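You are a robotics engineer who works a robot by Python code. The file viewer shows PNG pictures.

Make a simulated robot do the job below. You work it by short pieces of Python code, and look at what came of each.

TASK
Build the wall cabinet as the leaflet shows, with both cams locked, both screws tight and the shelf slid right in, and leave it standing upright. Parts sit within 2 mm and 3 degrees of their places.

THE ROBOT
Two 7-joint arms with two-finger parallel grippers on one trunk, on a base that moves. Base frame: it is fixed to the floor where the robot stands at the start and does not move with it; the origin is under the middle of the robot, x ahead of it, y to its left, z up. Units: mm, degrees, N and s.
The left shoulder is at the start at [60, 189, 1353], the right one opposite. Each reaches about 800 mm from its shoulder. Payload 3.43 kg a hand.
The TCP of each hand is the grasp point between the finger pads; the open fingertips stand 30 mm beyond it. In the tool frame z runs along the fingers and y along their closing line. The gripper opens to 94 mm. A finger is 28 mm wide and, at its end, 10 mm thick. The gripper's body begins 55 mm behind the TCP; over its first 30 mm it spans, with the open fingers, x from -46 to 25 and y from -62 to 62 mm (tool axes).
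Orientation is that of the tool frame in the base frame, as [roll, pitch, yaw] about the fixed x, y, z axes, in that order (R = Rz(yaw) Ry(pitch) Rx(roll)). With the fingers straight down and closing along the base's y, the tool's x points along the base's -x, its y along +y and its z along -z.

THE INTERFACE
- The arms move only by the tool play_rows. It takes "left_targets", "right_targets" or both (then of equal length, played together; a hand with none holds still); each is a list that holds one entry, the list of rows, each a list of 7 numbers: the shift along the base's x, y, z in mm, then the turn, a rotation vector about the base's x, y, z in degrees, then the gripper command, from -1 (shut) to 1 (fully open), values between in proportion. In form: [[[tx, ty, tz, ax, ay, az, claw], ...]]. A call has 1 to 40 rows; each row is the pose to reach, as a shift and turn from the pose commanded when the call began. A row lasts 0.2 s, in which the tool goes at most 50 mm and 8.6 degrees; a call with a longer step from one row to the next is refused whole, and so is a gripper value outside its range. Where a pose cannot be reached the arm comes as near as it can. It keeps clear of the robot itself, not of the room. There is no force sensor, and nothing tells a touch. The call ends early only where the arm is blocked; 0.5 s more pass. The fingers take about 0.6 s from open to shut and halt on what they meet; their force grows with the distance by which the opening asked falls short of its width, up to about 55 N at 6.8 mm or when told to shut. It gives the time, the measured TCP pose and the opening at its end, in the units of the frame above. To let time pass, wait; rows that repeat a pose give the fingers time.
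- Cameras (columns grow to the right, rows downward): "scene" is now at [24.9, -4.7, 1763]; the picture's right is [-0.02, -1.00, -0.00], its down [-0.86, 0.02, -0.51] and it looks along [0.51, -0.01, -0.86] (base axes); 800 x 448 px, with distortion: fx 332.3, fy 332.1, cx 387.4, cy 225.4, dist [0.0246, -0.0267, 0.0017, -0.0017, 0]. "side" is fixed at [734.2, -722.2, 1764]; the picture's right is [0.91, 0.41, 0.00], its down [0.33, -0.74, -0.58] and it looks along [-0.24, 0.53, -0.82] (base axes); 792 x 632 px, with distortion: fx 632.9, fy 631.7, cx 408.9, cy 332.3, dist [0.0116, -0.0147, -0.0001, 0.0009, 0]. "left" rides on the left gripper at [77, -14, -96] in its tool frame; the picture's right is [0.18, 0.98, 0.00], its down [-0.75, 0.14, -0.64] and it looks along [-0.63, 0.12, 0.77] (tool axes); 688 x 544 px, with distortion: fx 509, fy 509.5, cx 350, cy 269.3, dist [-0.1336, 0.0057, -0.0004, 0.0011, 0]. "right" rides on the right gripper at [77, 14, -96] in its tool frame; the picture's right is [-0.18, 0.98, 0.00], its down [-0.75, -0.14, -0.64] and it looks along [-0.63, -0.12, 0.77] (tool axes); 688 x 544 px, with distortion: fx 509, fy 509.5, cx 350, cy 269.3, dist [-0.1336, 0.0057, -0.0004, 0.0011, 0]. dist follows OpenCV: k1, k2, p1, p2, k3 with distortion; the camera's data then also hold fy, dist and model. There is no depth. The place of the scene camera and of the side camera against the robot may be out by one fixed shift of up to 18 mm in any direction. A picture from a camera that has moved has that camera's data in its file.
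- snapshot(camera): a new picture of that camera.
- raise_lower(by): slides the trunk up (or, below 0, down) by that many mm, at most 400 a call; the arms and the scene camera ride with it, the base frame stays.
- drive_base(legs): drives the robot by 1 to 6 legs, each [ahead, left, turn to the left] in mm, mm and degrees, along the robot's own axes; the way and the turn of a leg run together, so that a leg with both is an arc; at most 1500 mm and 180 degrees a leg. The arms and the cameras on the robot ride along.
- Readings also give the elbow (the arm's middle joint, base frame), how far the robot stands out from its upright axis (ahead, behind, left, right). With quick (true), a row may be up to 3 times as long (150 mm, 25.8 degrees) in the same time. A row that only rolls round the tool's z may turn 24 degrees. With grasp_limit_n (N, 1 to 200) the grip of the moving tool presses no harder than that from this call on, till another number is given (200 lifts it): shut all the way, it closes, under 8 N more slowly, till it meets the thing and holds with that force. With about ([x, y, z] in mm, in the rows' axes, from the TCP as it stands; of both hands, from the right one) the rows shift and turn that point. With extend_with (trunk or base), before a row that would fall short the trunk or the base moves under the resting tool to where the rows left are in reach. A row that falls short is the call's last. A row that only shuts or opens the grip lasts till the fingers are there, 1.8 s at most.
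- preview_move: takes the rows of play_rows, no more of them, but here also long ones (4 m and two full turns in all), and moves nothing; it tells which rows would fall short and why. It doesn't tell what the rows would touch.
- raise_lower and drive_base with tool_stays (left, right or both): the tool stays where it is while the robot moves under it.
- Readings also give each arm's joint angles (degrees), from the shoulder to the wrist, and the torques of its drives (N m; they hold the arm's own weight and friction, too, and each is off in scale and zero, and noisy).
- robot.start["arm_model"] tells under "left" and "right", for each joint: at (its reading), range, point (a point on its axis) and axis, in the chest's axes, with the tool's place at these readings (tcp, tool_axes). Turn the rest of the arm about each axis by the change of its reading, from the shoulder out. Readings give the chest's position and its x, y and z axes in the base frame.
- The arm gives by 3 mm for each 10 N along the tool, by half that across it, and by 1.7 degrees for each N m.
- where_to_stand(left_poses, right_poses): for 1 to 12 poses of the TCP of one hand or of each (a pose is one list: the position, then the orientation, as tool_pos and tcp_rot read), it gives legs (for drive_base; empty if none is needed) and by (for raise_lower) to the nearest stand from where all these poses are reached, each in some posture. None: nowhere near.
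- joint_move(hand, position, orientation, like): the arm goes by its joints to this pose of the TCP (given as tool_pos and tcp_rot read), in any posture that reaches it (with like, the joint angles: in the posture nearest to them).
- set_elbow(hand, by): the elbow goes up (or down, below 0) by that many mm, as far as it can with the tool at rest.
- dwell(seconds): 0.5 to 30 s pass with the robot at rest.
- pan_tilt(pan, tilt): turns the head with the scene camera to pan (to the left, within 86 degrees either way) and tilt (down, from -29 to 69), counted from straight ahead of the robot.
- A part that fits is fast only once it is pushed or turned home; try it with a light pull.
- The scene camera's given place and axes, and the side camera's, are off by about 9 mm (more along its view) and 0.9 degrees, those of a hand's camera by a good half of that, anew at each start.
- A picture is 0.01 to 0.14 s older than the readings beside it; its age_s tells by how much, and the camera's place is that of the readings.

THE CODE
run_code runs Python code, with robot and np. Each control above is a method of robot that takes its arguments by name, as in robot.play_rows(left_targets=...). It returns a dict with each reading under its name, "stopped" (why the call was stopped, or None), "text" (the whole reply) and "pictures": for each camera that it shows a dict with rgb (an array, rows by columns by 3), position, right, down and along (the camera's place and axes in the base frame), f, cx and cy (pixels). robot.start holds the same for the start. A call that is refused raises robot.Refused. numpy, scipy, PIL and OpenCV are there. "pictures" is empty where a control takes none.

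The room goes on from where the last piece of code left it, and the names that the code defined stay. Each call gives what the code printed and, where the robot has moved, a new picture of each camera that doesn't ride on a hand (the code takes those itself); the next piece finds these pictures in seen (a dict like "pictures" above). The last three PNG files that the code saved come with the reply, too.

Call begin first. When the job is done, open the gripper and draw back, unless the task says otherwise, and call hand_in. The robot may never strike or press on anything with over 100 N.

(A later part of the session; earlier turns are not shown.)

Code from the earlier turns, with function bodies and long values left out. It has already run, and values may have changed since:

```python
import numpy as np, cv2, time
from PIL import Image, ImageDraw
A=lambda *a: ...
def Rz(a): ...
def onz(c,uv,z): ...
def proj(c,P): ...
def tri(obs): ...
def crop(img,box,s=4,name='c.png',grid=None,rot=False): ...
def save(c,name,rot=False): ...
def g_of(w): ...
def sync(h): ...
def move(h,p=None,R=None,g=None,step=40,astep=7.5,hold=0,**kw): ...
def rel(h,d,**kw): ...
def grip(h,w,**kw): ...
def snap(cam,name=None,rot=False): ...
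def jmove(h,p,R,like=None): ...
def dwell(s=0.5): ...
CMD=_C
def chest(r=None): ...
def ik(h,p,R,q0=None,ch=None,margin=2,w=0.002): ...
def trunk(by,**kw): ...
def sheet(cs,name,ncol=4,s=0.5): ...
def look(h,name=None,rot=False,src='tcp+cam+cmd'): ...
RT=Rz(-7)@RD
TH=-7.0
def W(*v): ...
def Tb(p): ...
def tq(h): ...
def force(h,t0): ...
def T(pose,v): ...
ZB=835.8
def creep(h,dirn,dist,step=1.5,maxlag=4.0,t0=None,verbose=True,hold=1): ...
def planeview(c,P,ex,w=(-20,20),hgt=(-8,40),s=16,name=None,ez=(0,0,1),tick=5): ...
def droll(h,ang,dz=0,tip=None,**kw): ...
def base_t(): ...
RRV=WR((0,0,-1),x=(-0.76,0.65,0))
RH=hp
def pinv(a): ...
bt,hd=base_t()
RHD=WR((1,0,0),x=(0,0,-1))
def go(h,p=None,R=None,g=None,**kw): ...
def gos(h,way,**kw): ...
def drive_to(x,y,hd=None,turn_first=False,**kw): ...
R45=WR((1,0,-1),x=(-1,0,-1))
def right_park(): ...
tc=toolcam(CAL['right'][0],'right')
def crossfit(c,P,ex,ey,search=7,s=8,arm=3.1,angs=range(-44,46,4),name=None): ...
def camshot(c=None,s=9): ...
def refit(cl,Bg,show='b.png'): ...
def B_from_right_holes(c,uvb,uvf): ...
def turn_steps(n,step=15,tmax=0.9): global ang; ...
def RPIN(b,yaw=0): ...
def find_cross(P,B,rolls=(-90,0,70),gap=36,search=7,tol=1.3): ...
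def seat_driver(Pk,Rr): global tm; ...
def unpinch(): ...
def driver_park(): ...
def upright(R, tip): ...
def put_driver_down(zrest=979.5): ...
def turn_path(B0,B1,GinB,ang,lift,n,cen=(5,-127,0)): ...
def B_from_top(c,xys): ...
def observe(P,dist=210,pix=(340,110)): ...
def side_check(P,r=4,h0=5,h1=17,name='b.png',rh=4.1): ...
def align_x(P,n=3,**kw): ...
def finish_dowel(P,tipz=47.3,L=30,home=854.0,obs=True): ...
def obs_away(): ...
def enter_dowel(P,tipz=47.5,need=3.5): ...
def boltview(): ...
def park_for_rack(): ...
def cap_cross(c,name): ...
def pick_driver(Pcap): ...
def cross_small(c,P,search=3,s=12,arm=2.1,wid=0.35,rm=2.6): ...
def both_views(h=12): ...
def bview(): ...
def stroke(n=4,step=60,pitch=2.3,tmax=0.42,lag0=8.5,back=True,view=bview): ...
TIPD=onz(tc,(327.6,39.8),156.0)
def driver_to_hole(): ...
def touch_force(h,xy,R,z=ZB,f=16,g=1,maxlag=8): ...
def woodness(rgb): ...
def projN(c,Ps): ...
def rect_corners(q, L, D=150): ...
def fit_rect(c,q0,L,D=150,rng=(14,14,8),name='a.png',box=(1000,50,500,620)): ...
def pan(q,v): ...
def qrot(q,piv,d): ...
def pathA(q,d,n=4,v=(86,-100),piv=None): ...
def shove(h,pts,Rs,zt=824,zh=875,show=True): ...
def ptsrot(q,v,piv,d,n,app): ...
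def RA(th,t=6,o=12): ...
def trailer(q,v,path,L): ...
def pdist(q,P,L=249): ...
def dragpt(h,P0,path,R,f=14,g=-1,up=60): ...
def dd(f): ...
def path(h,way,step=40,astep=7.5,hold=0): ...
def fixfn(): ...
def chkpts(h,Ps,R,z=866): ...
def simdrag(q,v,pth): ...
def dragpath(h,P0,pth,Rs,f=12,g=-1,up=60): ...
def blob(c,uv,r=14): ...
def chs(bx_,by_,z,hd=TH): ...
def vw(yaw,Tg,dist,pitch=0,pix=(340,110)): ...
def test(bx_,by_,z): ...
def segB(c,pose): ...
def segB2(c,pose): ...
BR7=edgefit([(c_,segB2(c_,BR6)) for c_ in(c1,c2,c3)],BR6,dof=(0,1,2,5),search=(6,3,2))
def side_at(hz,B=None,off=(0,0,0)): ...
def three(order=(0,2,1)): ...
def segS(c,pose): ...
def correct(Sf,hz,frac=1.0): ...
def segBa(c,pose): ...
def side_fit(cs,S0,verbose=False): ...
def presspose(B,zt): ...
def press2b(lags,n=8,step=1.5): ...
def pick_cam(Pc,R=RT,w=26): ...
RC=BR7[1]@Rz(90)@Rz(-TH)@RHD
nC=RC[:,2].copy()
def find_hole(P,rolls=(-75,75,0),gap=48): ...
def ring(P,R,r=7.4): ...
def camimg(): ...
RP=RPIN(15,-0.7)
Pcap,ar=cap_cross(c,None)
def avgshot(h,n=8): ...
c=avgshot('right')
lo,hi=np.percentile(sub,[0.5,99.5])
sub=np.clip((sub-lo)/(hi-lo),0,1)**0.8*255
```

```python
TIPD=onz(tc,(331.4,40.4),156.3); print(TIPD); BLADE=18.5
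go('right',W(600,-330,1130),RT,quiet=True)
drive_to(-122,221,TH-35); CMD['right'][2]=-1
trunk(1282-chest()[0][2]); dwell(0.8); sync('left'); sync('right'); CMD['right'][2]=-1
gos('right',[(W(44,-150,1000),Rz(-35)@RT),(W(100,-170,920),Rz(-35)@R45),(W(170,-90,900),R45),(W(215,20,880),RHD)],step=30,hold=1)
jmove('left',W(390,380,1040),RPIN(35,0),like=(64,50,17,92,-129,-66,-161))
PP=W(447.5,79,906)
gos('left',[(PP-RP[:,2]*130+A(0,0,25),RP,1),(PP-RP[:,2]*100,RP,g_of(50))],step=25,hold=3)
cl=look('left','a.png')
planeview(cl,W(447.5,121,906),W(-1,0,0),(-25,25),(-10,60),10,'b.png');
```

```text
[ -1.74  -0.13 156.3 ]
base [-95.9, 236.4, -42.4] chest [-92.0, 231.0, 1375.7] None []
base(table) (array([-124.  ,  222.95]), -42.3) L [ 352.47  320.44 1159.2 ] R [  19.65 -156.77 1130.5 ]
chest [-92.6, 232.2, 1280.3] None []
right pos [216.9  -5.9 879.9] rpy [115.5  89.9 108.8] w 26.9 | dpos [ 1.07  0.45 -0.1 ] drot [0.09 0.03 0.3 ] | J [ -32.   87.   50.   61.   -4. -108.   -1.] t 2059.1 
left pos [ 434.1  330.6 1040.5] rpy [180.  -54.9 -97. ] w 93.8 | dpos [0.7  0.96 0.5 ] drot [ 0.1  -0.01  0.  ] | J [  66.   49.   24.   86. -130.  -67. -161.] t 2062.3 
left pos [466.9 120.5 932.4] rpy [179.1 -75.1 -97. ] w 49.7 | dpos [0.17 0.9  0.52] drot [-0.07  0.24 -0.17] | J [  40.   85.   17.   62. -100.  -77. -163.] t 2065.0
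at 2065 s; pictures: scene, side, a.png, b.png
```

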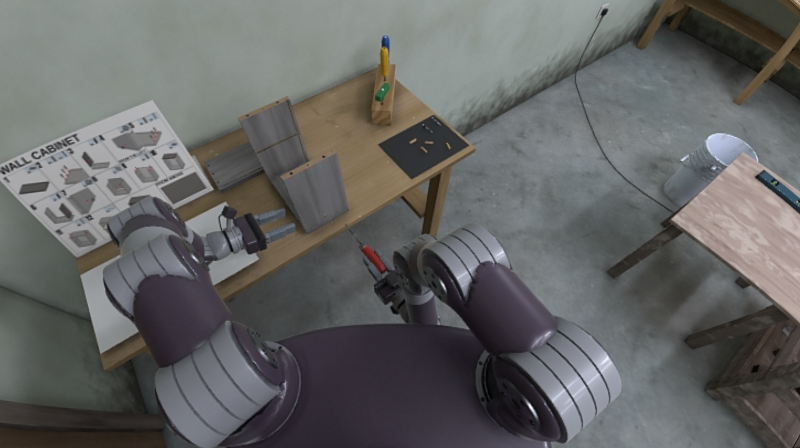

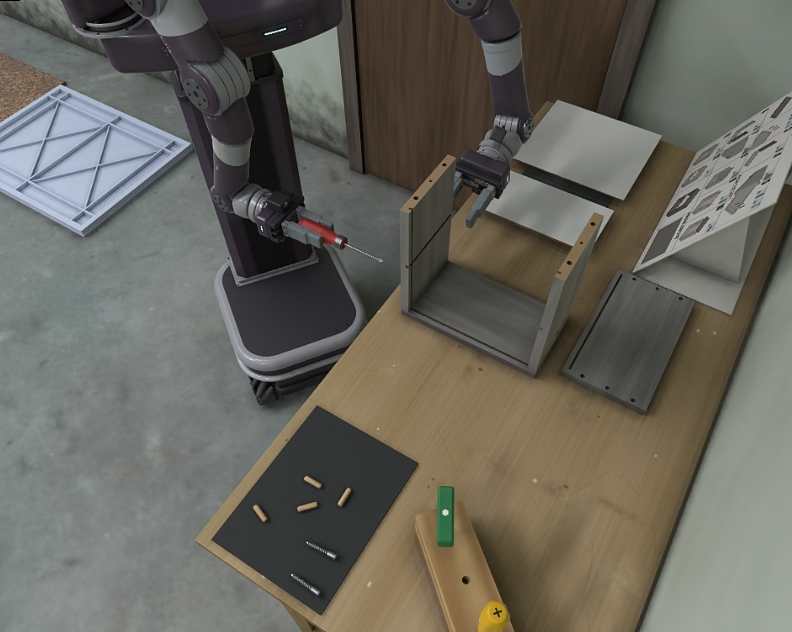

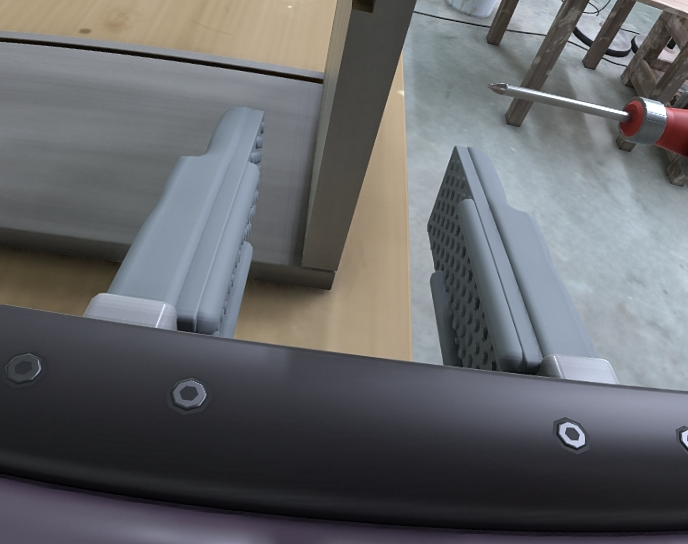

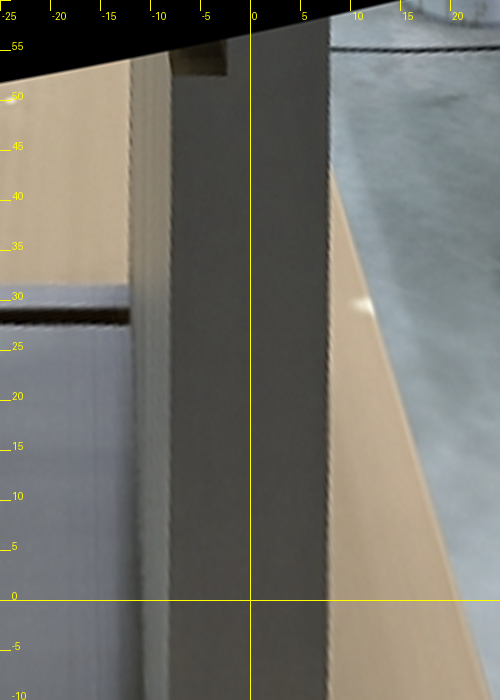

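```python
cr=look('right'); crop(cl,(475,70,535,110),14,'b.png',grid=10)
Pt,res=tri([(cl,(489.3,86.5)),(cr,(331.4,40.4))]); print('tip in tool',T(pinv(cr['pose']),Pt),res)
PP=W(447.2,79,906); d_=cl['pose'][0]-CMD['left'][0]
go('left',PP-d_,RP,step=15,hold=3,quiet=True); tL=tq('left')
grip('left',24,quiet=True); move('left',g=-1,hold=4); print('left F',force('left',tL).round(1))
Pk=find_cross(W(438.5,52,861.3),BR7,rolls=(70,0,-108.5))
```

```text
tip in tool [ -0.79   0.36 156.55] [1.09, 1.09]
left pos [454.5  23.7 905.8] rpy [179.6 -75.1 -97. ] w 20.1 | dpos [1.21 0.64 0.25] drot [-0.09  0.12  0.31] | J [  27.   91.   16.   55.  -87.  -73. -162.] t 2069.4 
left F [ 2.2 -1.3 -1.3]
70 [438.49  51.13 861.3 ] ang 0 score 0.97
0 [438.49  51.5  862.67] ang 0 score 0.97
-108.5 [438.52  53.62 862.8 ] ang 0 score 0.96
cross [433.83  52.23 861.87] [0.63, 0.45, 0.96] mean on plane [438.5   52.08 862.26]
at 2081 s; pictures: scene, side, b.png, a.png
```

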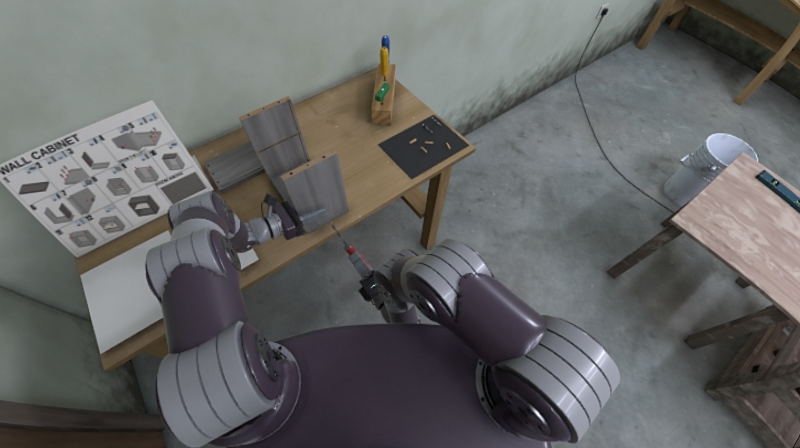

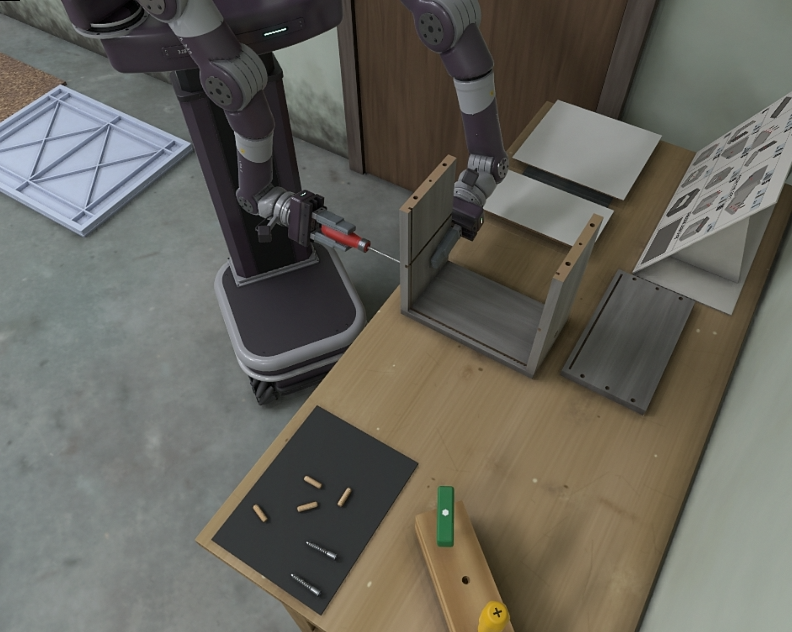

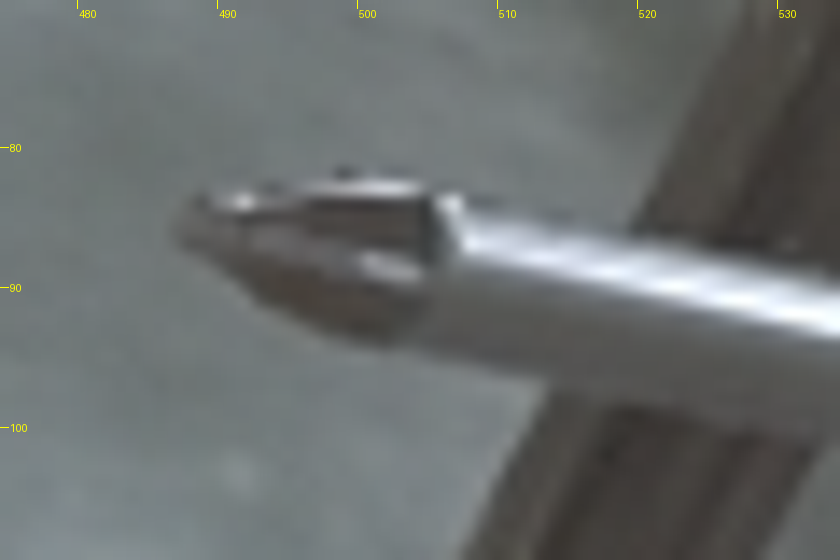

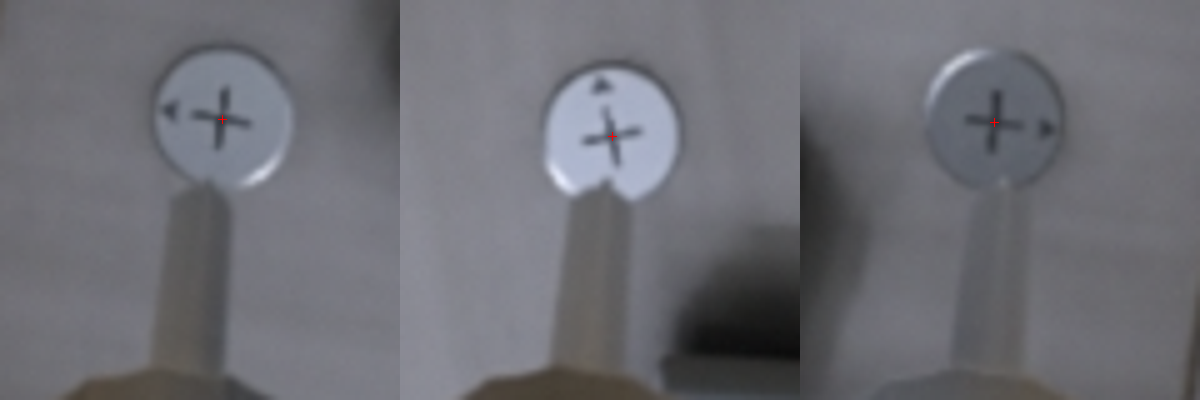

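```python
c=avgshot('right',5); sub=c['rgb'][25:60,315:350].astype(float); lo,hi=np.percentile(sub,[0.5,99.5]); sub=np.clip((sub-lo)/(hi-lo),0,1)**0.8*255
Image.fromarray(sub.astype(np.uint8)).resize((700,700),Image.BICUBIC).save('c.png')
TIPD=onz(tc,(330.1,38.0),157.3); print(TIPD)
Rr=RC@Rz(-108.5); Pk=W(438.5,53.0,862.6); tR=tq('right')
seat_driver(Pk,Rr); print(force('right',tR))
```

```text
[ -0.8   -0.59 157.3 ]
offset [-0.88 -0.5   0.  ] 0.96
offset [-0.25 -0.5   0.  ] 0.96
offset [0.12 0.38 0.  ] 0.97 tip [434.52  54.25 862.39]
1.5 lag 0.2 e [-0.29 -0.45 -0.91] F [-1.  1.  1.] p [283.2  20.5 862.1] w 26.9
2.9 lag -0.5 e [ 0.35 -1.49 -0.57] F [ 0. -0. -1.] p [284.   18.5 862.4] w 26.9
4.4 lag 0.9 e [-0.91 -0.14 -1.97] F [ 1. -0. -1.] p [285.2  19.8 861.4] w 26.9
5.8 lag 0.0 e [-0.06 -0.26 -1.93] F [-1.  0. -0.] p [287.5  20.1 861.6] w 26.9
7.3 lag 0.6 e [-0.57  0.   -0.74] F [ 0.  0. -2.] p [288.   19.6 862.1] w 26.9
8.7 lag 1.9 e [-2.02 -1.   -1.33] F [-2.  1. -1.] p [288.1  18.8 861.5] w 26.9
10.2 lag 1.6 e [-1.61 -0.18 -1.32] F [-6.  1.  0.] p [290.4  19.2 861.5] w 26.9
11.6 lag 3.1 e [-3.24 -0.62 -1.13] F [-6.  2. -0.] p [290.3  18.8 862. ] w 26.9
offset [-0.5  -0.25  0.  ] 0.95 tip [444.05  53.64 862.18]
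[-8.46  1.8  -0.21]
at 2095 s; pictures: scene, side, c.png, b.png
```

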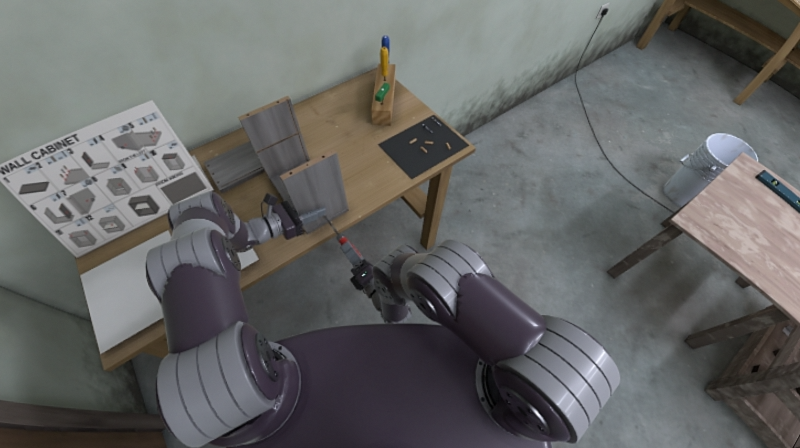

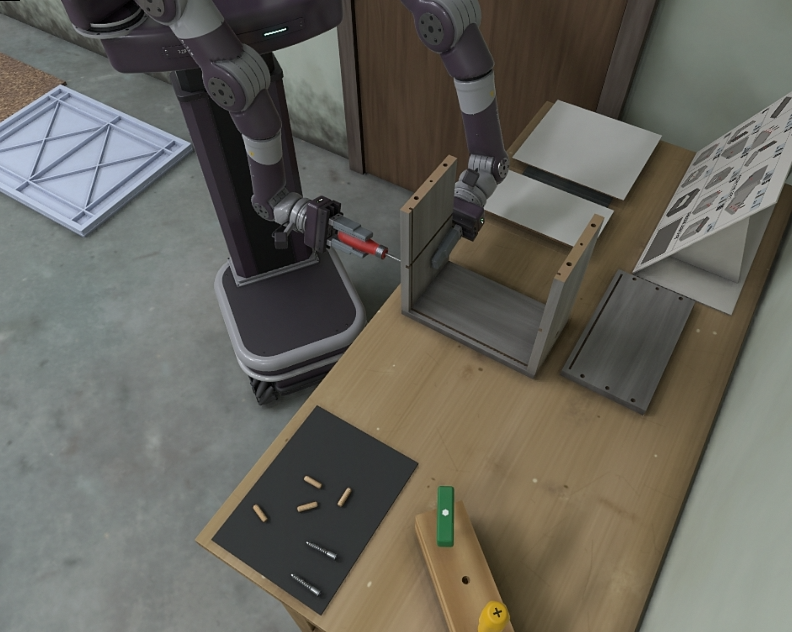

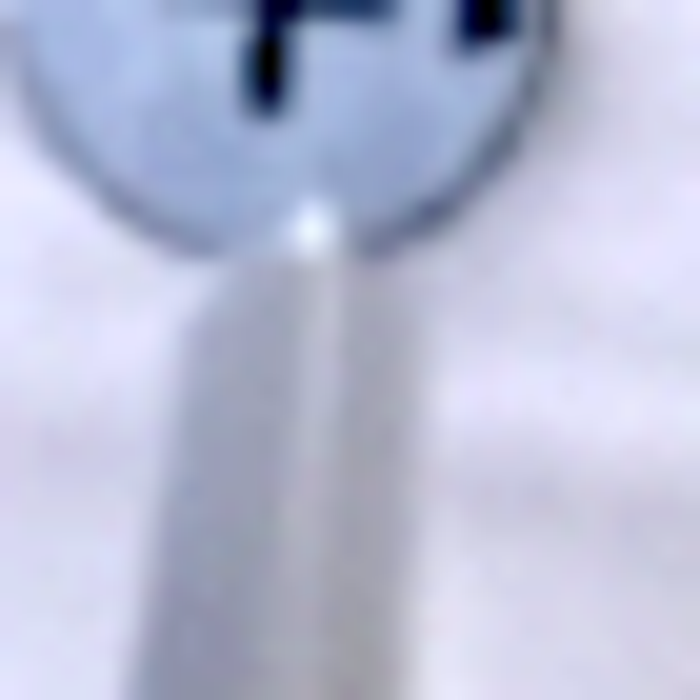

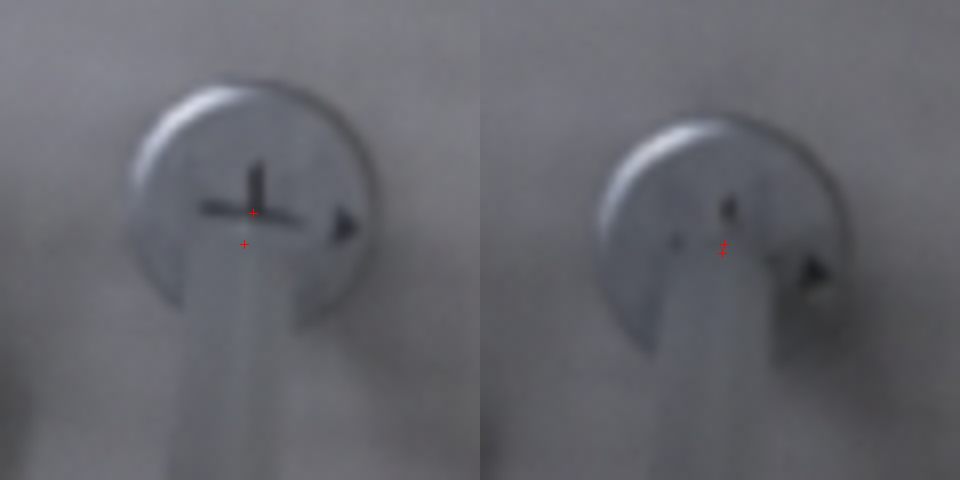

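```python
log=creep('right',nC,12,step=1.5,maxlag=7.3,t0=tR)
ang=0; shots=[camshot()]
turn_steps(10,15,tmax=0.65); sheet(shots,'a.png',6,1.0)
```

```text
1.5 lag 4.1 e [-4.11  0.09 -0.95] F [-10.   2.   1.] p [289.8  19.3 861.9] w 26.9
3.0 lag 5.2 e [-5.21  0.08 -1.17] F [-13.   2.   2.] p [290.2  19.1 861.7] w 26.9
4.5 lag 5.3 e [-5.37  0.11 -1.81] F [-14.   2.   2.] p [291.9  18.8 861.2] w 26.9
6.0 lag 6.0 e [-6.07 -0.34 -1.86] F [-17.   2.   4.] p [293.4  18.9 860.7] w 26.9
7.5 lag 6.2 e [-6.3  -0.51 -3.09] F [-19.   3.   4.] p [294.3  18.  859.4] w 26.9
9.0 lag 7.2 e [-7.24  0.27 -2.6 ] F [-21.   3.   5.] p [294.6  18.8 860.3] w 26.9
10.5 lag 8.5 e [-8.54  0.29 -2.73] F [-22.   3.   5.] p [294.8  18.6 860.2] w 26.9
15 t7 -0.03 e [-8.36 -0.43 -2.47] drot [ 0.31 -0.16  0.1 ] w 26.9 L [458.8  22.8 905.4]
30 t7 0.01 e [-8.35 -0.7  -2.67] drot [ 0.41 -0.45  0.  ] w 26.9 L [458.8  22.8 905.4]
45 t7 -0.04 e [-8.38 -0.71 -1.82] drot [ 0.14 -0.32  0.  ] w 26.9 L [458.7  22.8 905.4]
60 t7 0.04 e [-8.41 -0.76 -2.54] drot [ 0.43 -0.42 -0.1 ] w 26.9 L [458.7  22.8 905.4]
75 t7 -0.02 e [-9.41  0.58 -2.82] drot [ 0.52 -0.25 -0.1 ] w 26.9 L [458.7  22.8 905.4]
90 t7 0.01 e [-9.4   0.22 -2.86] drot [ 0.41 -0.4  -0.09] w 26.9 L [458.7  22.8 905.4]
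105 t7 0.01 e [-8.27 -1.89 -1.87] drot [-0.25 -0.32 -0.09] w 26.9 L [458.6  23.  905.5]
120 t7 0.06 e [-8.21 -1.77 -2.24] drot [ 0.   -0.41 -0.01] w 26.9 L [458.7  23.  905.5]
135 t7 0.18 e [-9.06  0.09 -3.45] drot [-0.06 -0.46 -0.4 ] w 26.9 L [458.6  22.8 905.3]
150 t7 0.22 e [-9.04 -0.19 -3.9 ] drot [-0.19 -0.35 -0.7 ] w 26.9 L [458.7  22.8 905.1]
at 2109 s; pictures: scene, side, a.png
```

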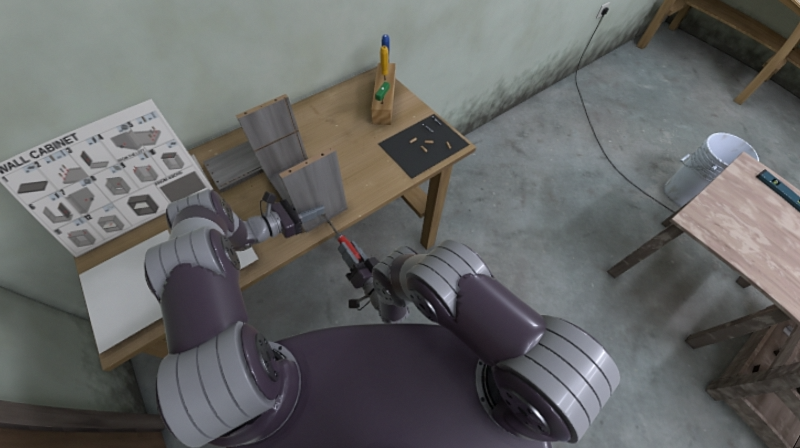

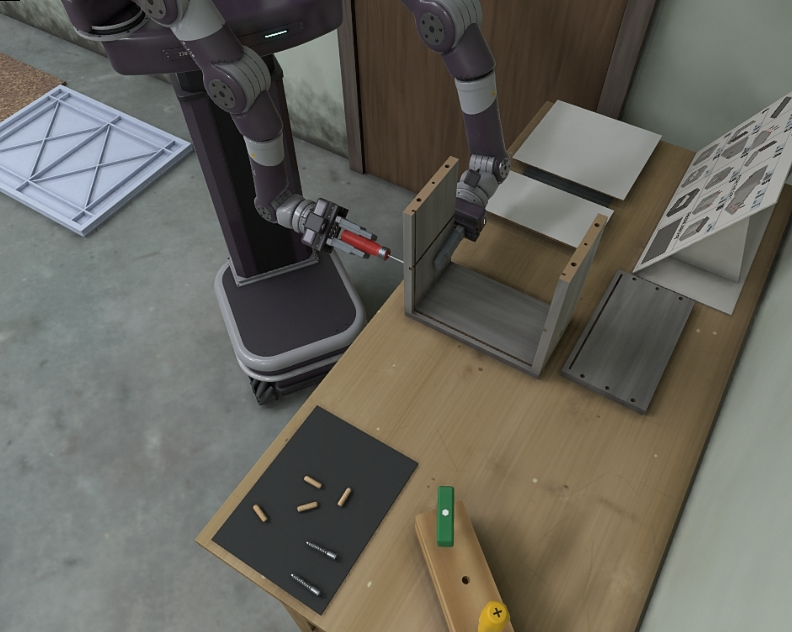

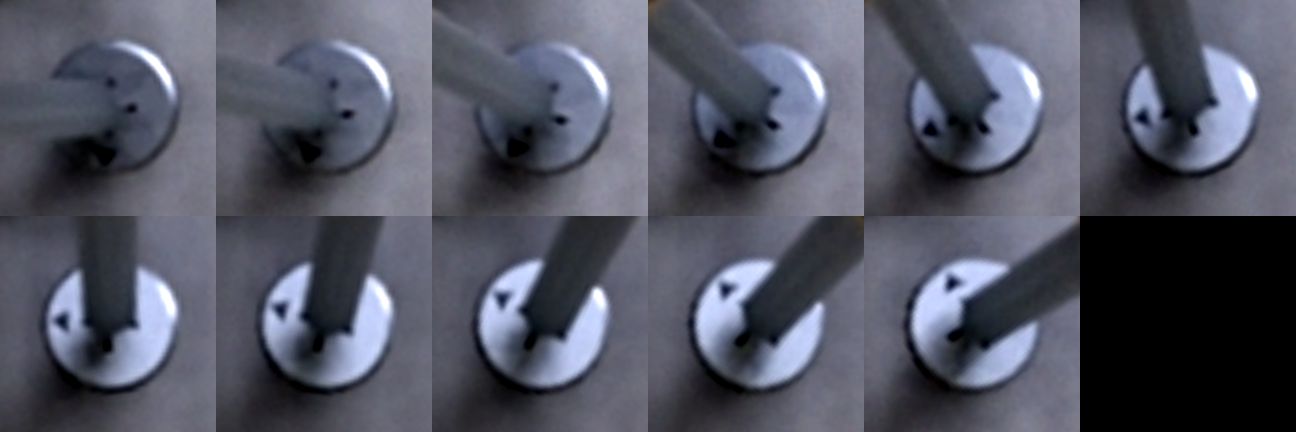

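```python
shots=[camshot()]
turn_steps(2,9,tmax=0.65)
if abs(tq('right')[6])<0.65: turn_steps(8,4,tmax=0.68)
sheet(shots,'a.png',6,1.0)
```

```text
159 t7 0.15 e [-9.04 -0.21 -3.65] drot [-0.04 -0.19 -0.7 ] w 26.9 L [458.7  22.7 905. ]
168 t7 0.32 e [-8.98  0.1  -4.1 ] drot [-0.07 -0.38 -0.5 ] w 26.9 L [458.6  22.7 905. ]
172 t7 0.41 e [-9.05 -0.1  -3.77] drot [-0.04 -0.3  -1.2 ] w 26.9 L [458.7  22.5 905.2]
176 t7 0.64 e [-9.26 -0.01 -3.64] drot [-0.12  0.05 -0.7 ] w 26.9 L [458.6  23.1 905.2]
180 t7 0.11 e [-7.88 -0.53 -2.71] drot [-0.02  0.05 -1.1 ] w 26.9 L [459.1  23.1 905.5]
184 t7 0.62 e [-9.14 -0.16 -3.27] drot [-0.19 -0.04 -0.9 ] w 26.9 L [459.5  23.3 906.2]
PROBLEM stopped in row 3 (right hand): the arm was blocked; the commanded pose is now the measured one []
right pos [293.5  18.9 860.3] rpy [90.4 11.7 82.4] w 26.9 | dpos [-10.48  -0.41  -3.43] drot [-1.14  0.55 -0.02] | J [-41.  94.  40.  48.   6. -93.  79.] t 2116.9 STOP stopped in row 3 (right hand): the arm was blocked; the commanded pose is now the measured one
Traceback (most recent call last):
  File "code269", line 3, in <module>
    if abs(tq('right')[6])<0.65: turn_steps(8,4,tmax=0.68)
                                 ~~~~~~~~~~^^^^^^^^^^^^^^^
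  File "code143", line 6, in turn_steps
    droll('right',step,astep=8,hold=2,quiet=True); ang+=step
    ~~~~~^^^^^^^^^^^^^^^^^^^^^^^^^^^^^^^^^^^^^^^^
  File "code63", line 4, in droll
    return roll(h,ang,dz,center=T(CMD[h],tip),**kw)
  File "code48", line 9, in roll
    r=play({h:ps[i:i+m]+([ps[-1]]*hold if last else [])},**({**kw} if last else {**kw,'quiet':True}))
Stop: stopped in row 3 (right hand): the arm was blocked; the commanded pose is now the measured one[]
at 2117 s; pictures: scene, side
```

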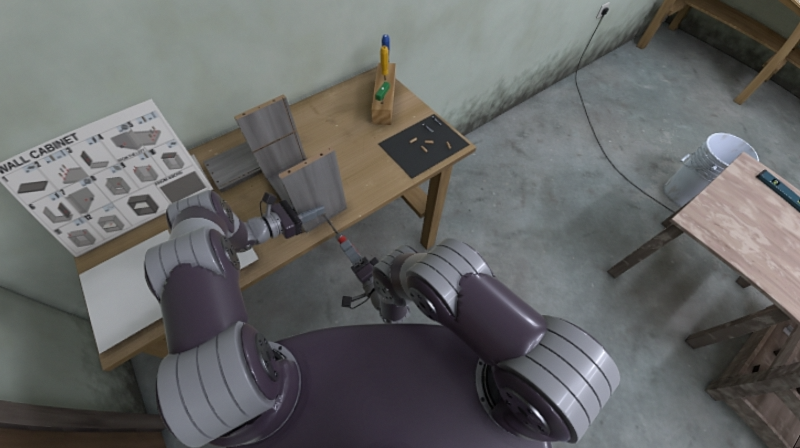

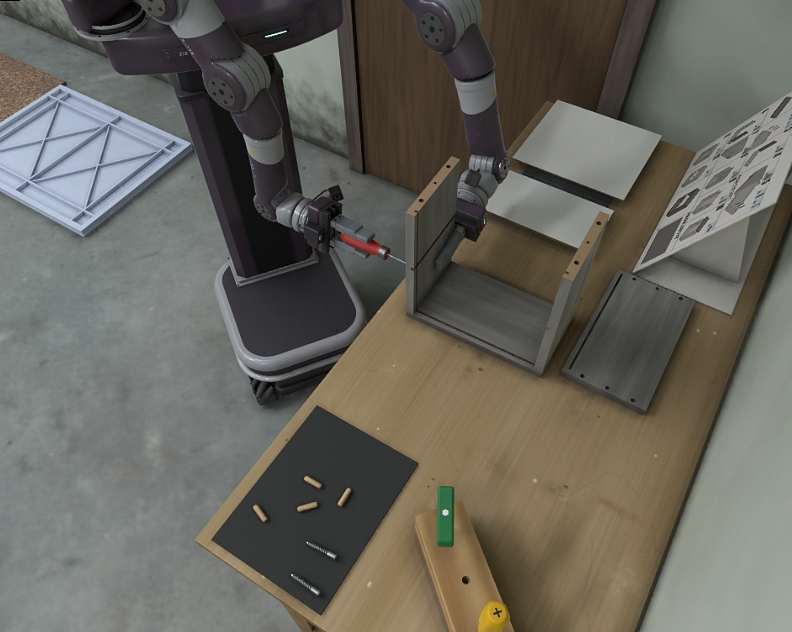

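```python
print('t7',tq('right')[6]); sync('left'); sync('right'); CMD['left'][2]=-1; CMD['right'][2]=-1
shots.append(camshot())
droll('right',-3,astep=3,hold=1,quiet=True)
rel('right',-nC*45,step=6,hold=2)
c=avgshot('right',3); P_=W(443,52,861); f=crossfit(c,P_,BR7[1][:,0],(0,0,1),8,angs=range(-44,46,1)); print(Tb(f['P']),f['ang'],f['score'])
planeview(c,f['P'],BR7[1][:,0],(-14,14),(-14,14),16,'b.png'); sheet(shots,'a.png',6,1.0)
```

```text
t7 0.01
right pos [249.1  25.5 860. ] rpy [90.2 14.8 82.4] w 26.9 | dpos [ 0.2   0.58 -0.25] drot [-0.13 -0.18  0.03] | J [ -42.   93.   46.   52.    8. -100.   77.] t 2120.0 
[443.01  52.87 858.5 ] 1 0.9419072866439819
at 2120 s; pictures: scene, side, b.png, a.png
```

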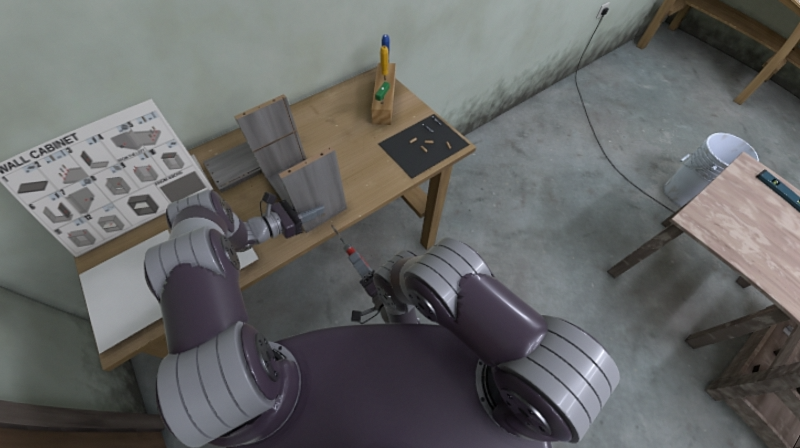

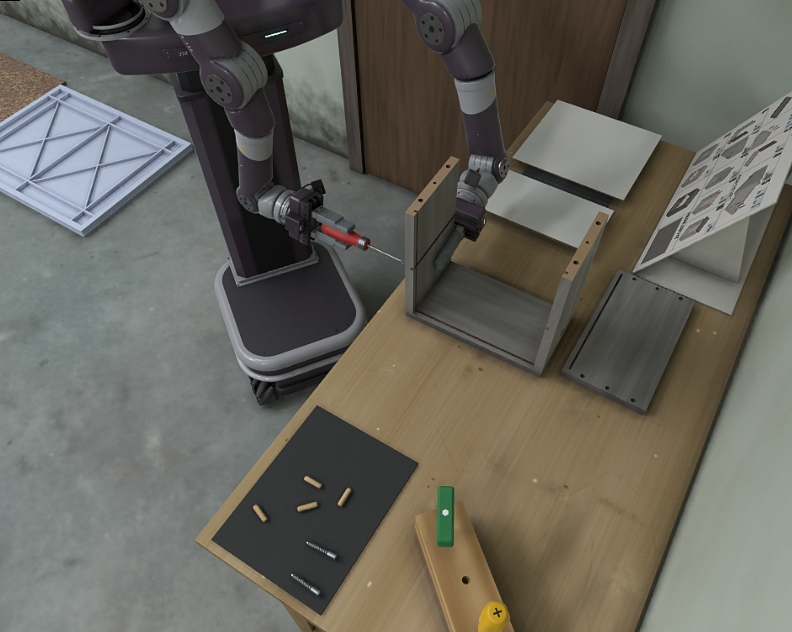

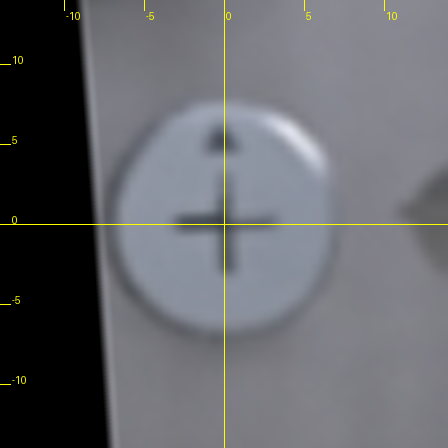

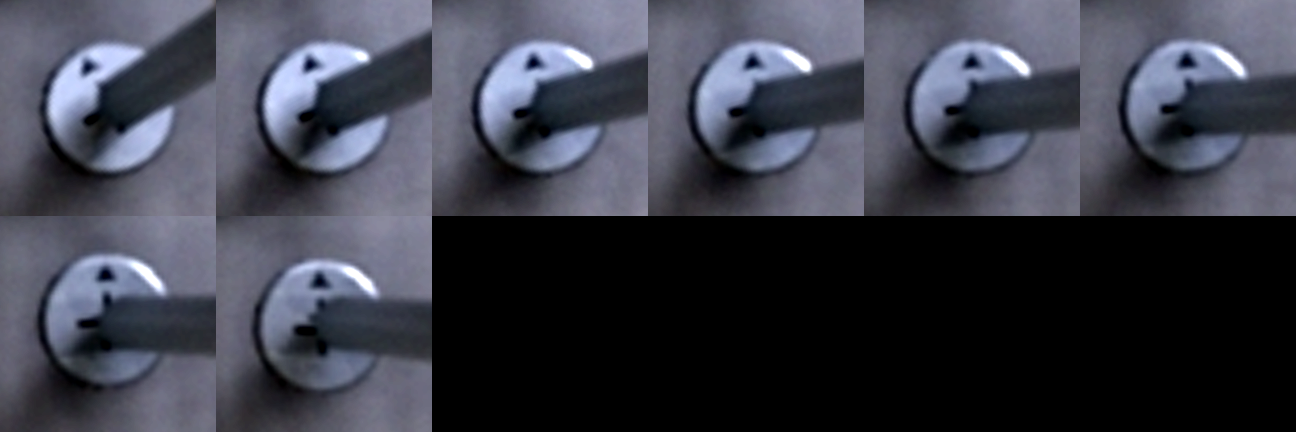

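```python
go('right',W(225,50,858),RC,astep=8,hold=3)
c=avgshot('right',3); planeview(c,W(443.5,53,ZB),BR7[1][:,0],(-80,85),(-20,40),7,'b.png'); save(c,'a.png',True)
```

```text
right pos [229.2  22.6 857.9] rpy [-141.3   89.8 -148.5] w 26.9 | dpos [-0.22  0.39 -0.1 ] drot [-0.1   0.17  0.46] | J [ -41.   94.   47.   53.    6. -104.    1.] t 2122.8
at 2123 s; pictures: scene, side, b.png, a.png
```

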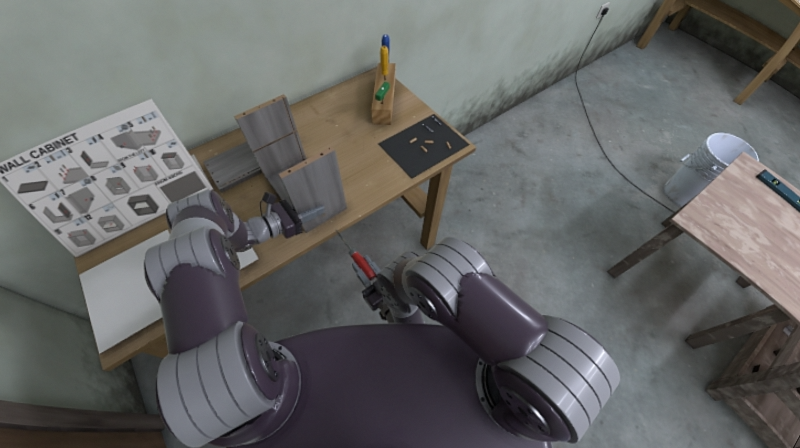

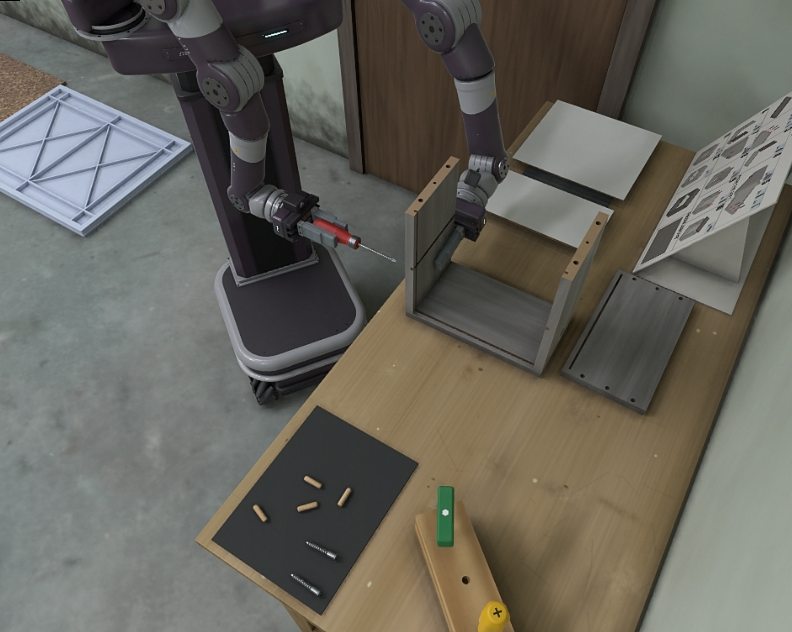

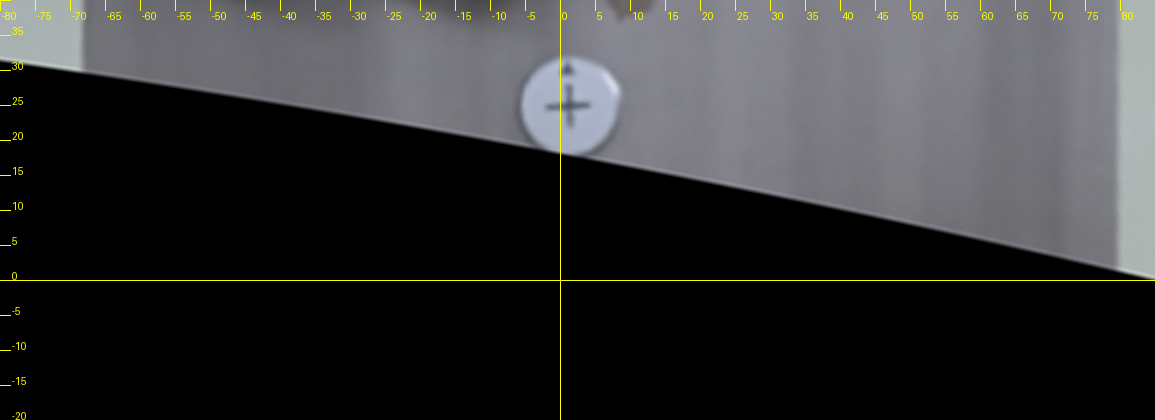

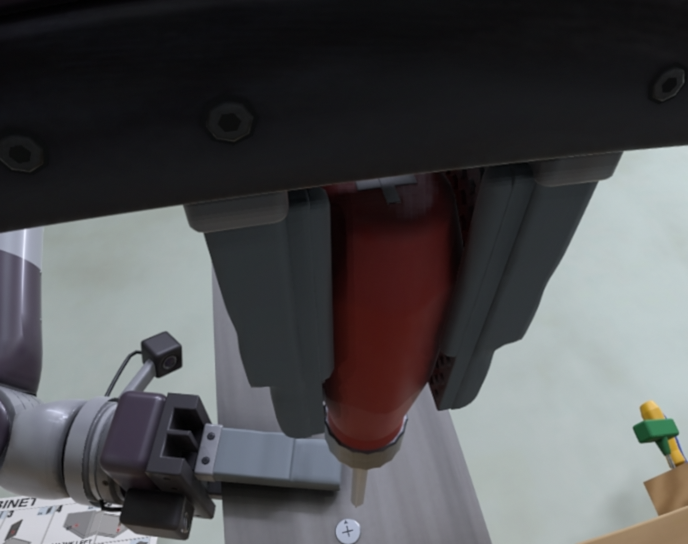

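```python
p,R,g=CMD['left']; grip('left',50,quiet=True)
gos('left',[(p-R[:,2]*95,R)],step=25,hold=3,quiet=True)
cl=avgshot('left',3); save(cl,'a.png'); planeview(cl,W(452,121,ZB),W(-1,0,0),(-25,25),(-22,20),14,'b.png');
```

```text
at 2125 s; pictures: scene, side, a.png, b.png
```

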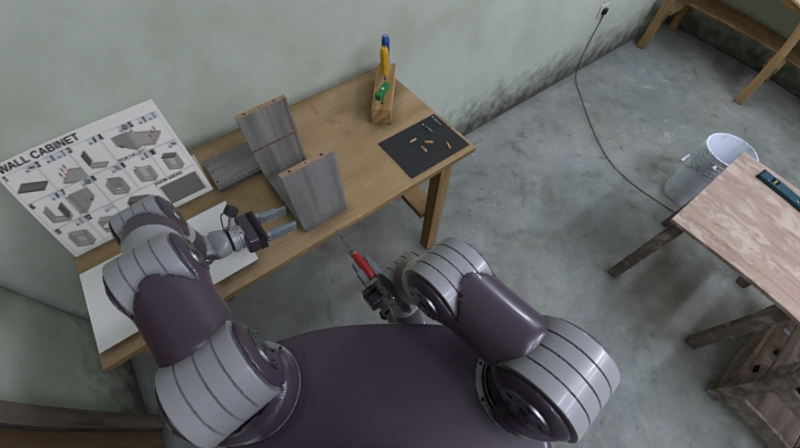

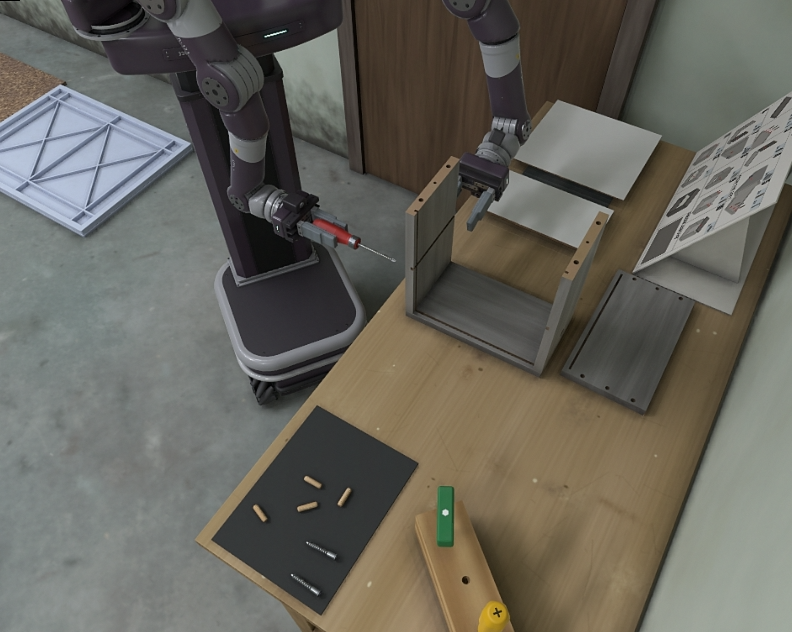

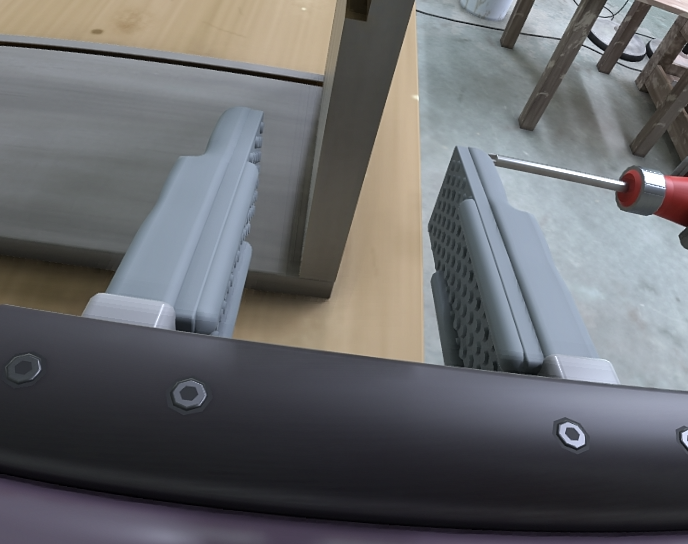

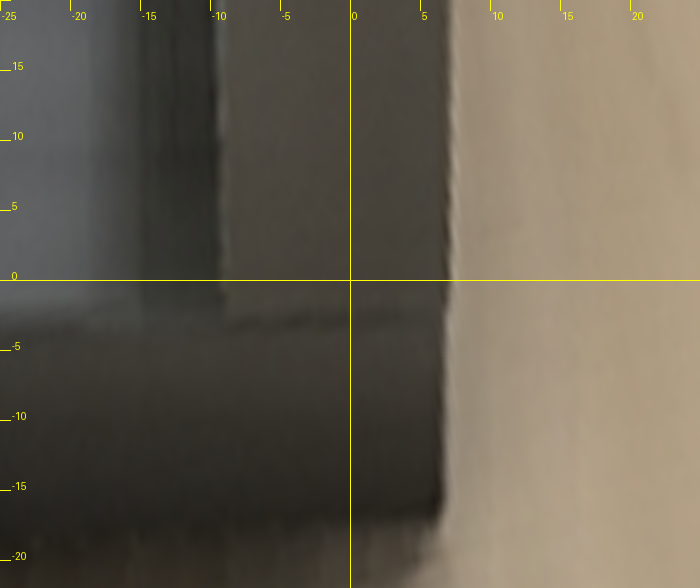

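```python
p,R,g=CMD['left']
gos('left',[(p-R[:,2]*35+A(0,0,25),R,1),(W(390,380,1040),RPIN(35,0))],step=25,quiet=True)
jmove('left',W(290,330,1050),Rz(-35)@RT,like=(35,40,40,105,0,5,-35))
driver_park()
trunk(1372-chest()[0][2]); dwell(0.8); sync('left'); sync('right'); CMD['right'][2]=-1
drive_to(-122,221,TH,turn_first=True); CMD['right'][2]=-1
bt,_=base_t()
go('left',W(bt[0]+330,bt[1]+360,1160),RT,g=1,quiet=True); go('right',W(bt[0]+400,bt[1]-250,1160),RT,quiet=True)
drive_to(265,-110,TH); CMD['right'][2]=-1
c=look('right'); crop(c,(300,8,360,78),8,'a.png',grid=10);
for ps in(160,-160,150):
    print(ps,ik('left',W(800,53+(20 if ps>0 else -20),965),Rz(ps)@RT,q0=A(0,60,20,80,0,20,-ps*1.)))
```

```text
left pos [ 327.   291.9 1050.7] rpy [-179.9    0.1  138.1] w 94.2 | dpos [-1.06 -0.3   0.7 ] drot [-0.14 -0.01  0.1 ] | J [ 33.  14.  34. 124.   0.   8. -33.] t 2130.5 
PREVIEW right hand would fall short: row 9, 10 (row 9: the arm can't take that pose from this posture; short by 39.0 mm and 0.0 degrees; another posture of the arm reaches the last pose; with extend_with the robot looks for a place from which the rows are in reach)
Traceback (most recent call last):
  File "code273", line 4, in <module>
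    driver_park()
    ~~~~~~~~~~~^^
  File "code156", line 7, in driver_park
    gos('right',[(W(225,50,865),RHD),(W(215,20,880),RHD),(W(170,-90,900),R45),(W(100,-170,920),Rz(-35)@R45),(W(44,-150,960),Rz(-35)@RT),(W(110,-193,1055),Rz(-35)@RT)],step=30,hold=1)
    ~~~^^^^^^^^^^^^^^^^^^^^^^^^^^^^^^^^^^^^^^^^^^^^^^^^^^^^^^^^^^^^^^^^^^^^^^^^^^^^^^^^^^^^^^^^^^^^^^^^^^^^^^^^^^^^^^^^^^^^^^^^^^^^^^^^^^^^^^^^^^^^^^^^^^^^^^^^^^^^^^^^^^^^^^^^^^^^^^^
  File "code109", line 11, in gos
    if not ok(h,way): raise Stop('preview')
                      ^^^^^^^^^^^^^^^^^^^^^
Stop: preview
at 2131 s; pictures: scene, side
```

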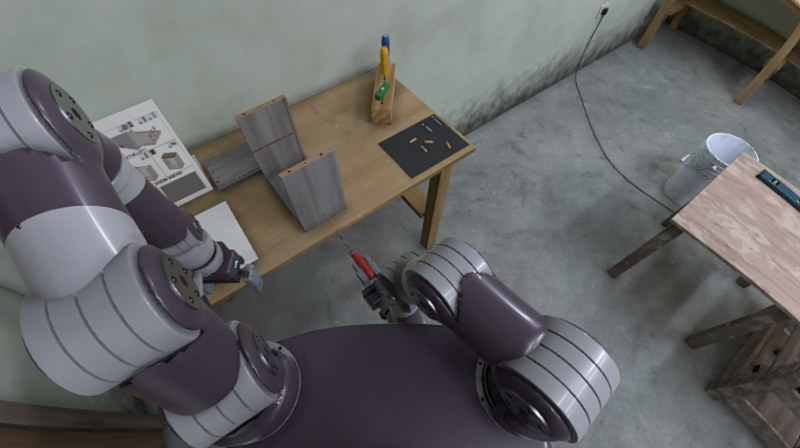

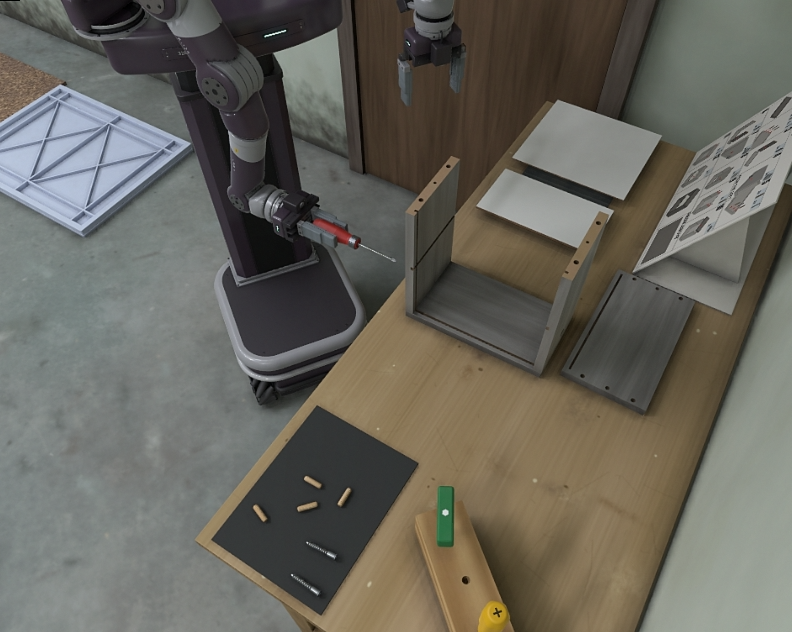

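```python
gos('right',[(W(215,20,880),RHD),(W(170,-90,900),R45),(W(100,-170,920),Rz(-35)@R45)],step=30,hold=1)
go('right',W(44,-150,960),Rz(-35)@RT,step=30,astep=5,hold=1)
go('right',W(110,-193,1055),Rz(-35)@RT,step=30,hold=1)
```

```text
right pos [  79.  -179.5  920.9] rpy [179.8  44.7 138.3] w 26.9 | dpos [0.46 1.42 0.9 ] drot [0.31 0.13 0.44] | J [  0.  46.  54. 100.  -1. -66.  -0.] t 2134.3 
right pos [  24.4 -153.8  959.9] rpy [179.6  -0.3 138.1] w 26.9 | dpos [-0.99  0.44 -0.1 ] drot [ 0.5  -0.04  0.1 ] | J [  3.  40.  27. 114. -17.  -1.  13.] t 2136.5 
PREVIEW right hand would fall short: row 1, 2 (row 1: the arm can't take that pose from this posture; short by 39.0 mm and 0.0 degrees; another posture of the arm reaches the last pose; with extend_with the robot looks for a place from which the rows are in reach)
Traceback (most recent call last):
  File "code274", line 3, in <module>
    go('right',W(110,-193,1055),Rz(-35)@RT,step=30,hold=1)
    ~~^^^^^^^^^^^^^^^^^^^^^^^^^^^^^^^^^^^^^^^^^^^^^^^^^^^^
  File "code109", line 8, in go
    if not ok(h,[(p,R)]): raise Stop('preview')
                          ^^^^^^^^^^^^^^^^^^^^^
Stop: preview
at 2137 s; pictures: scene, side
```

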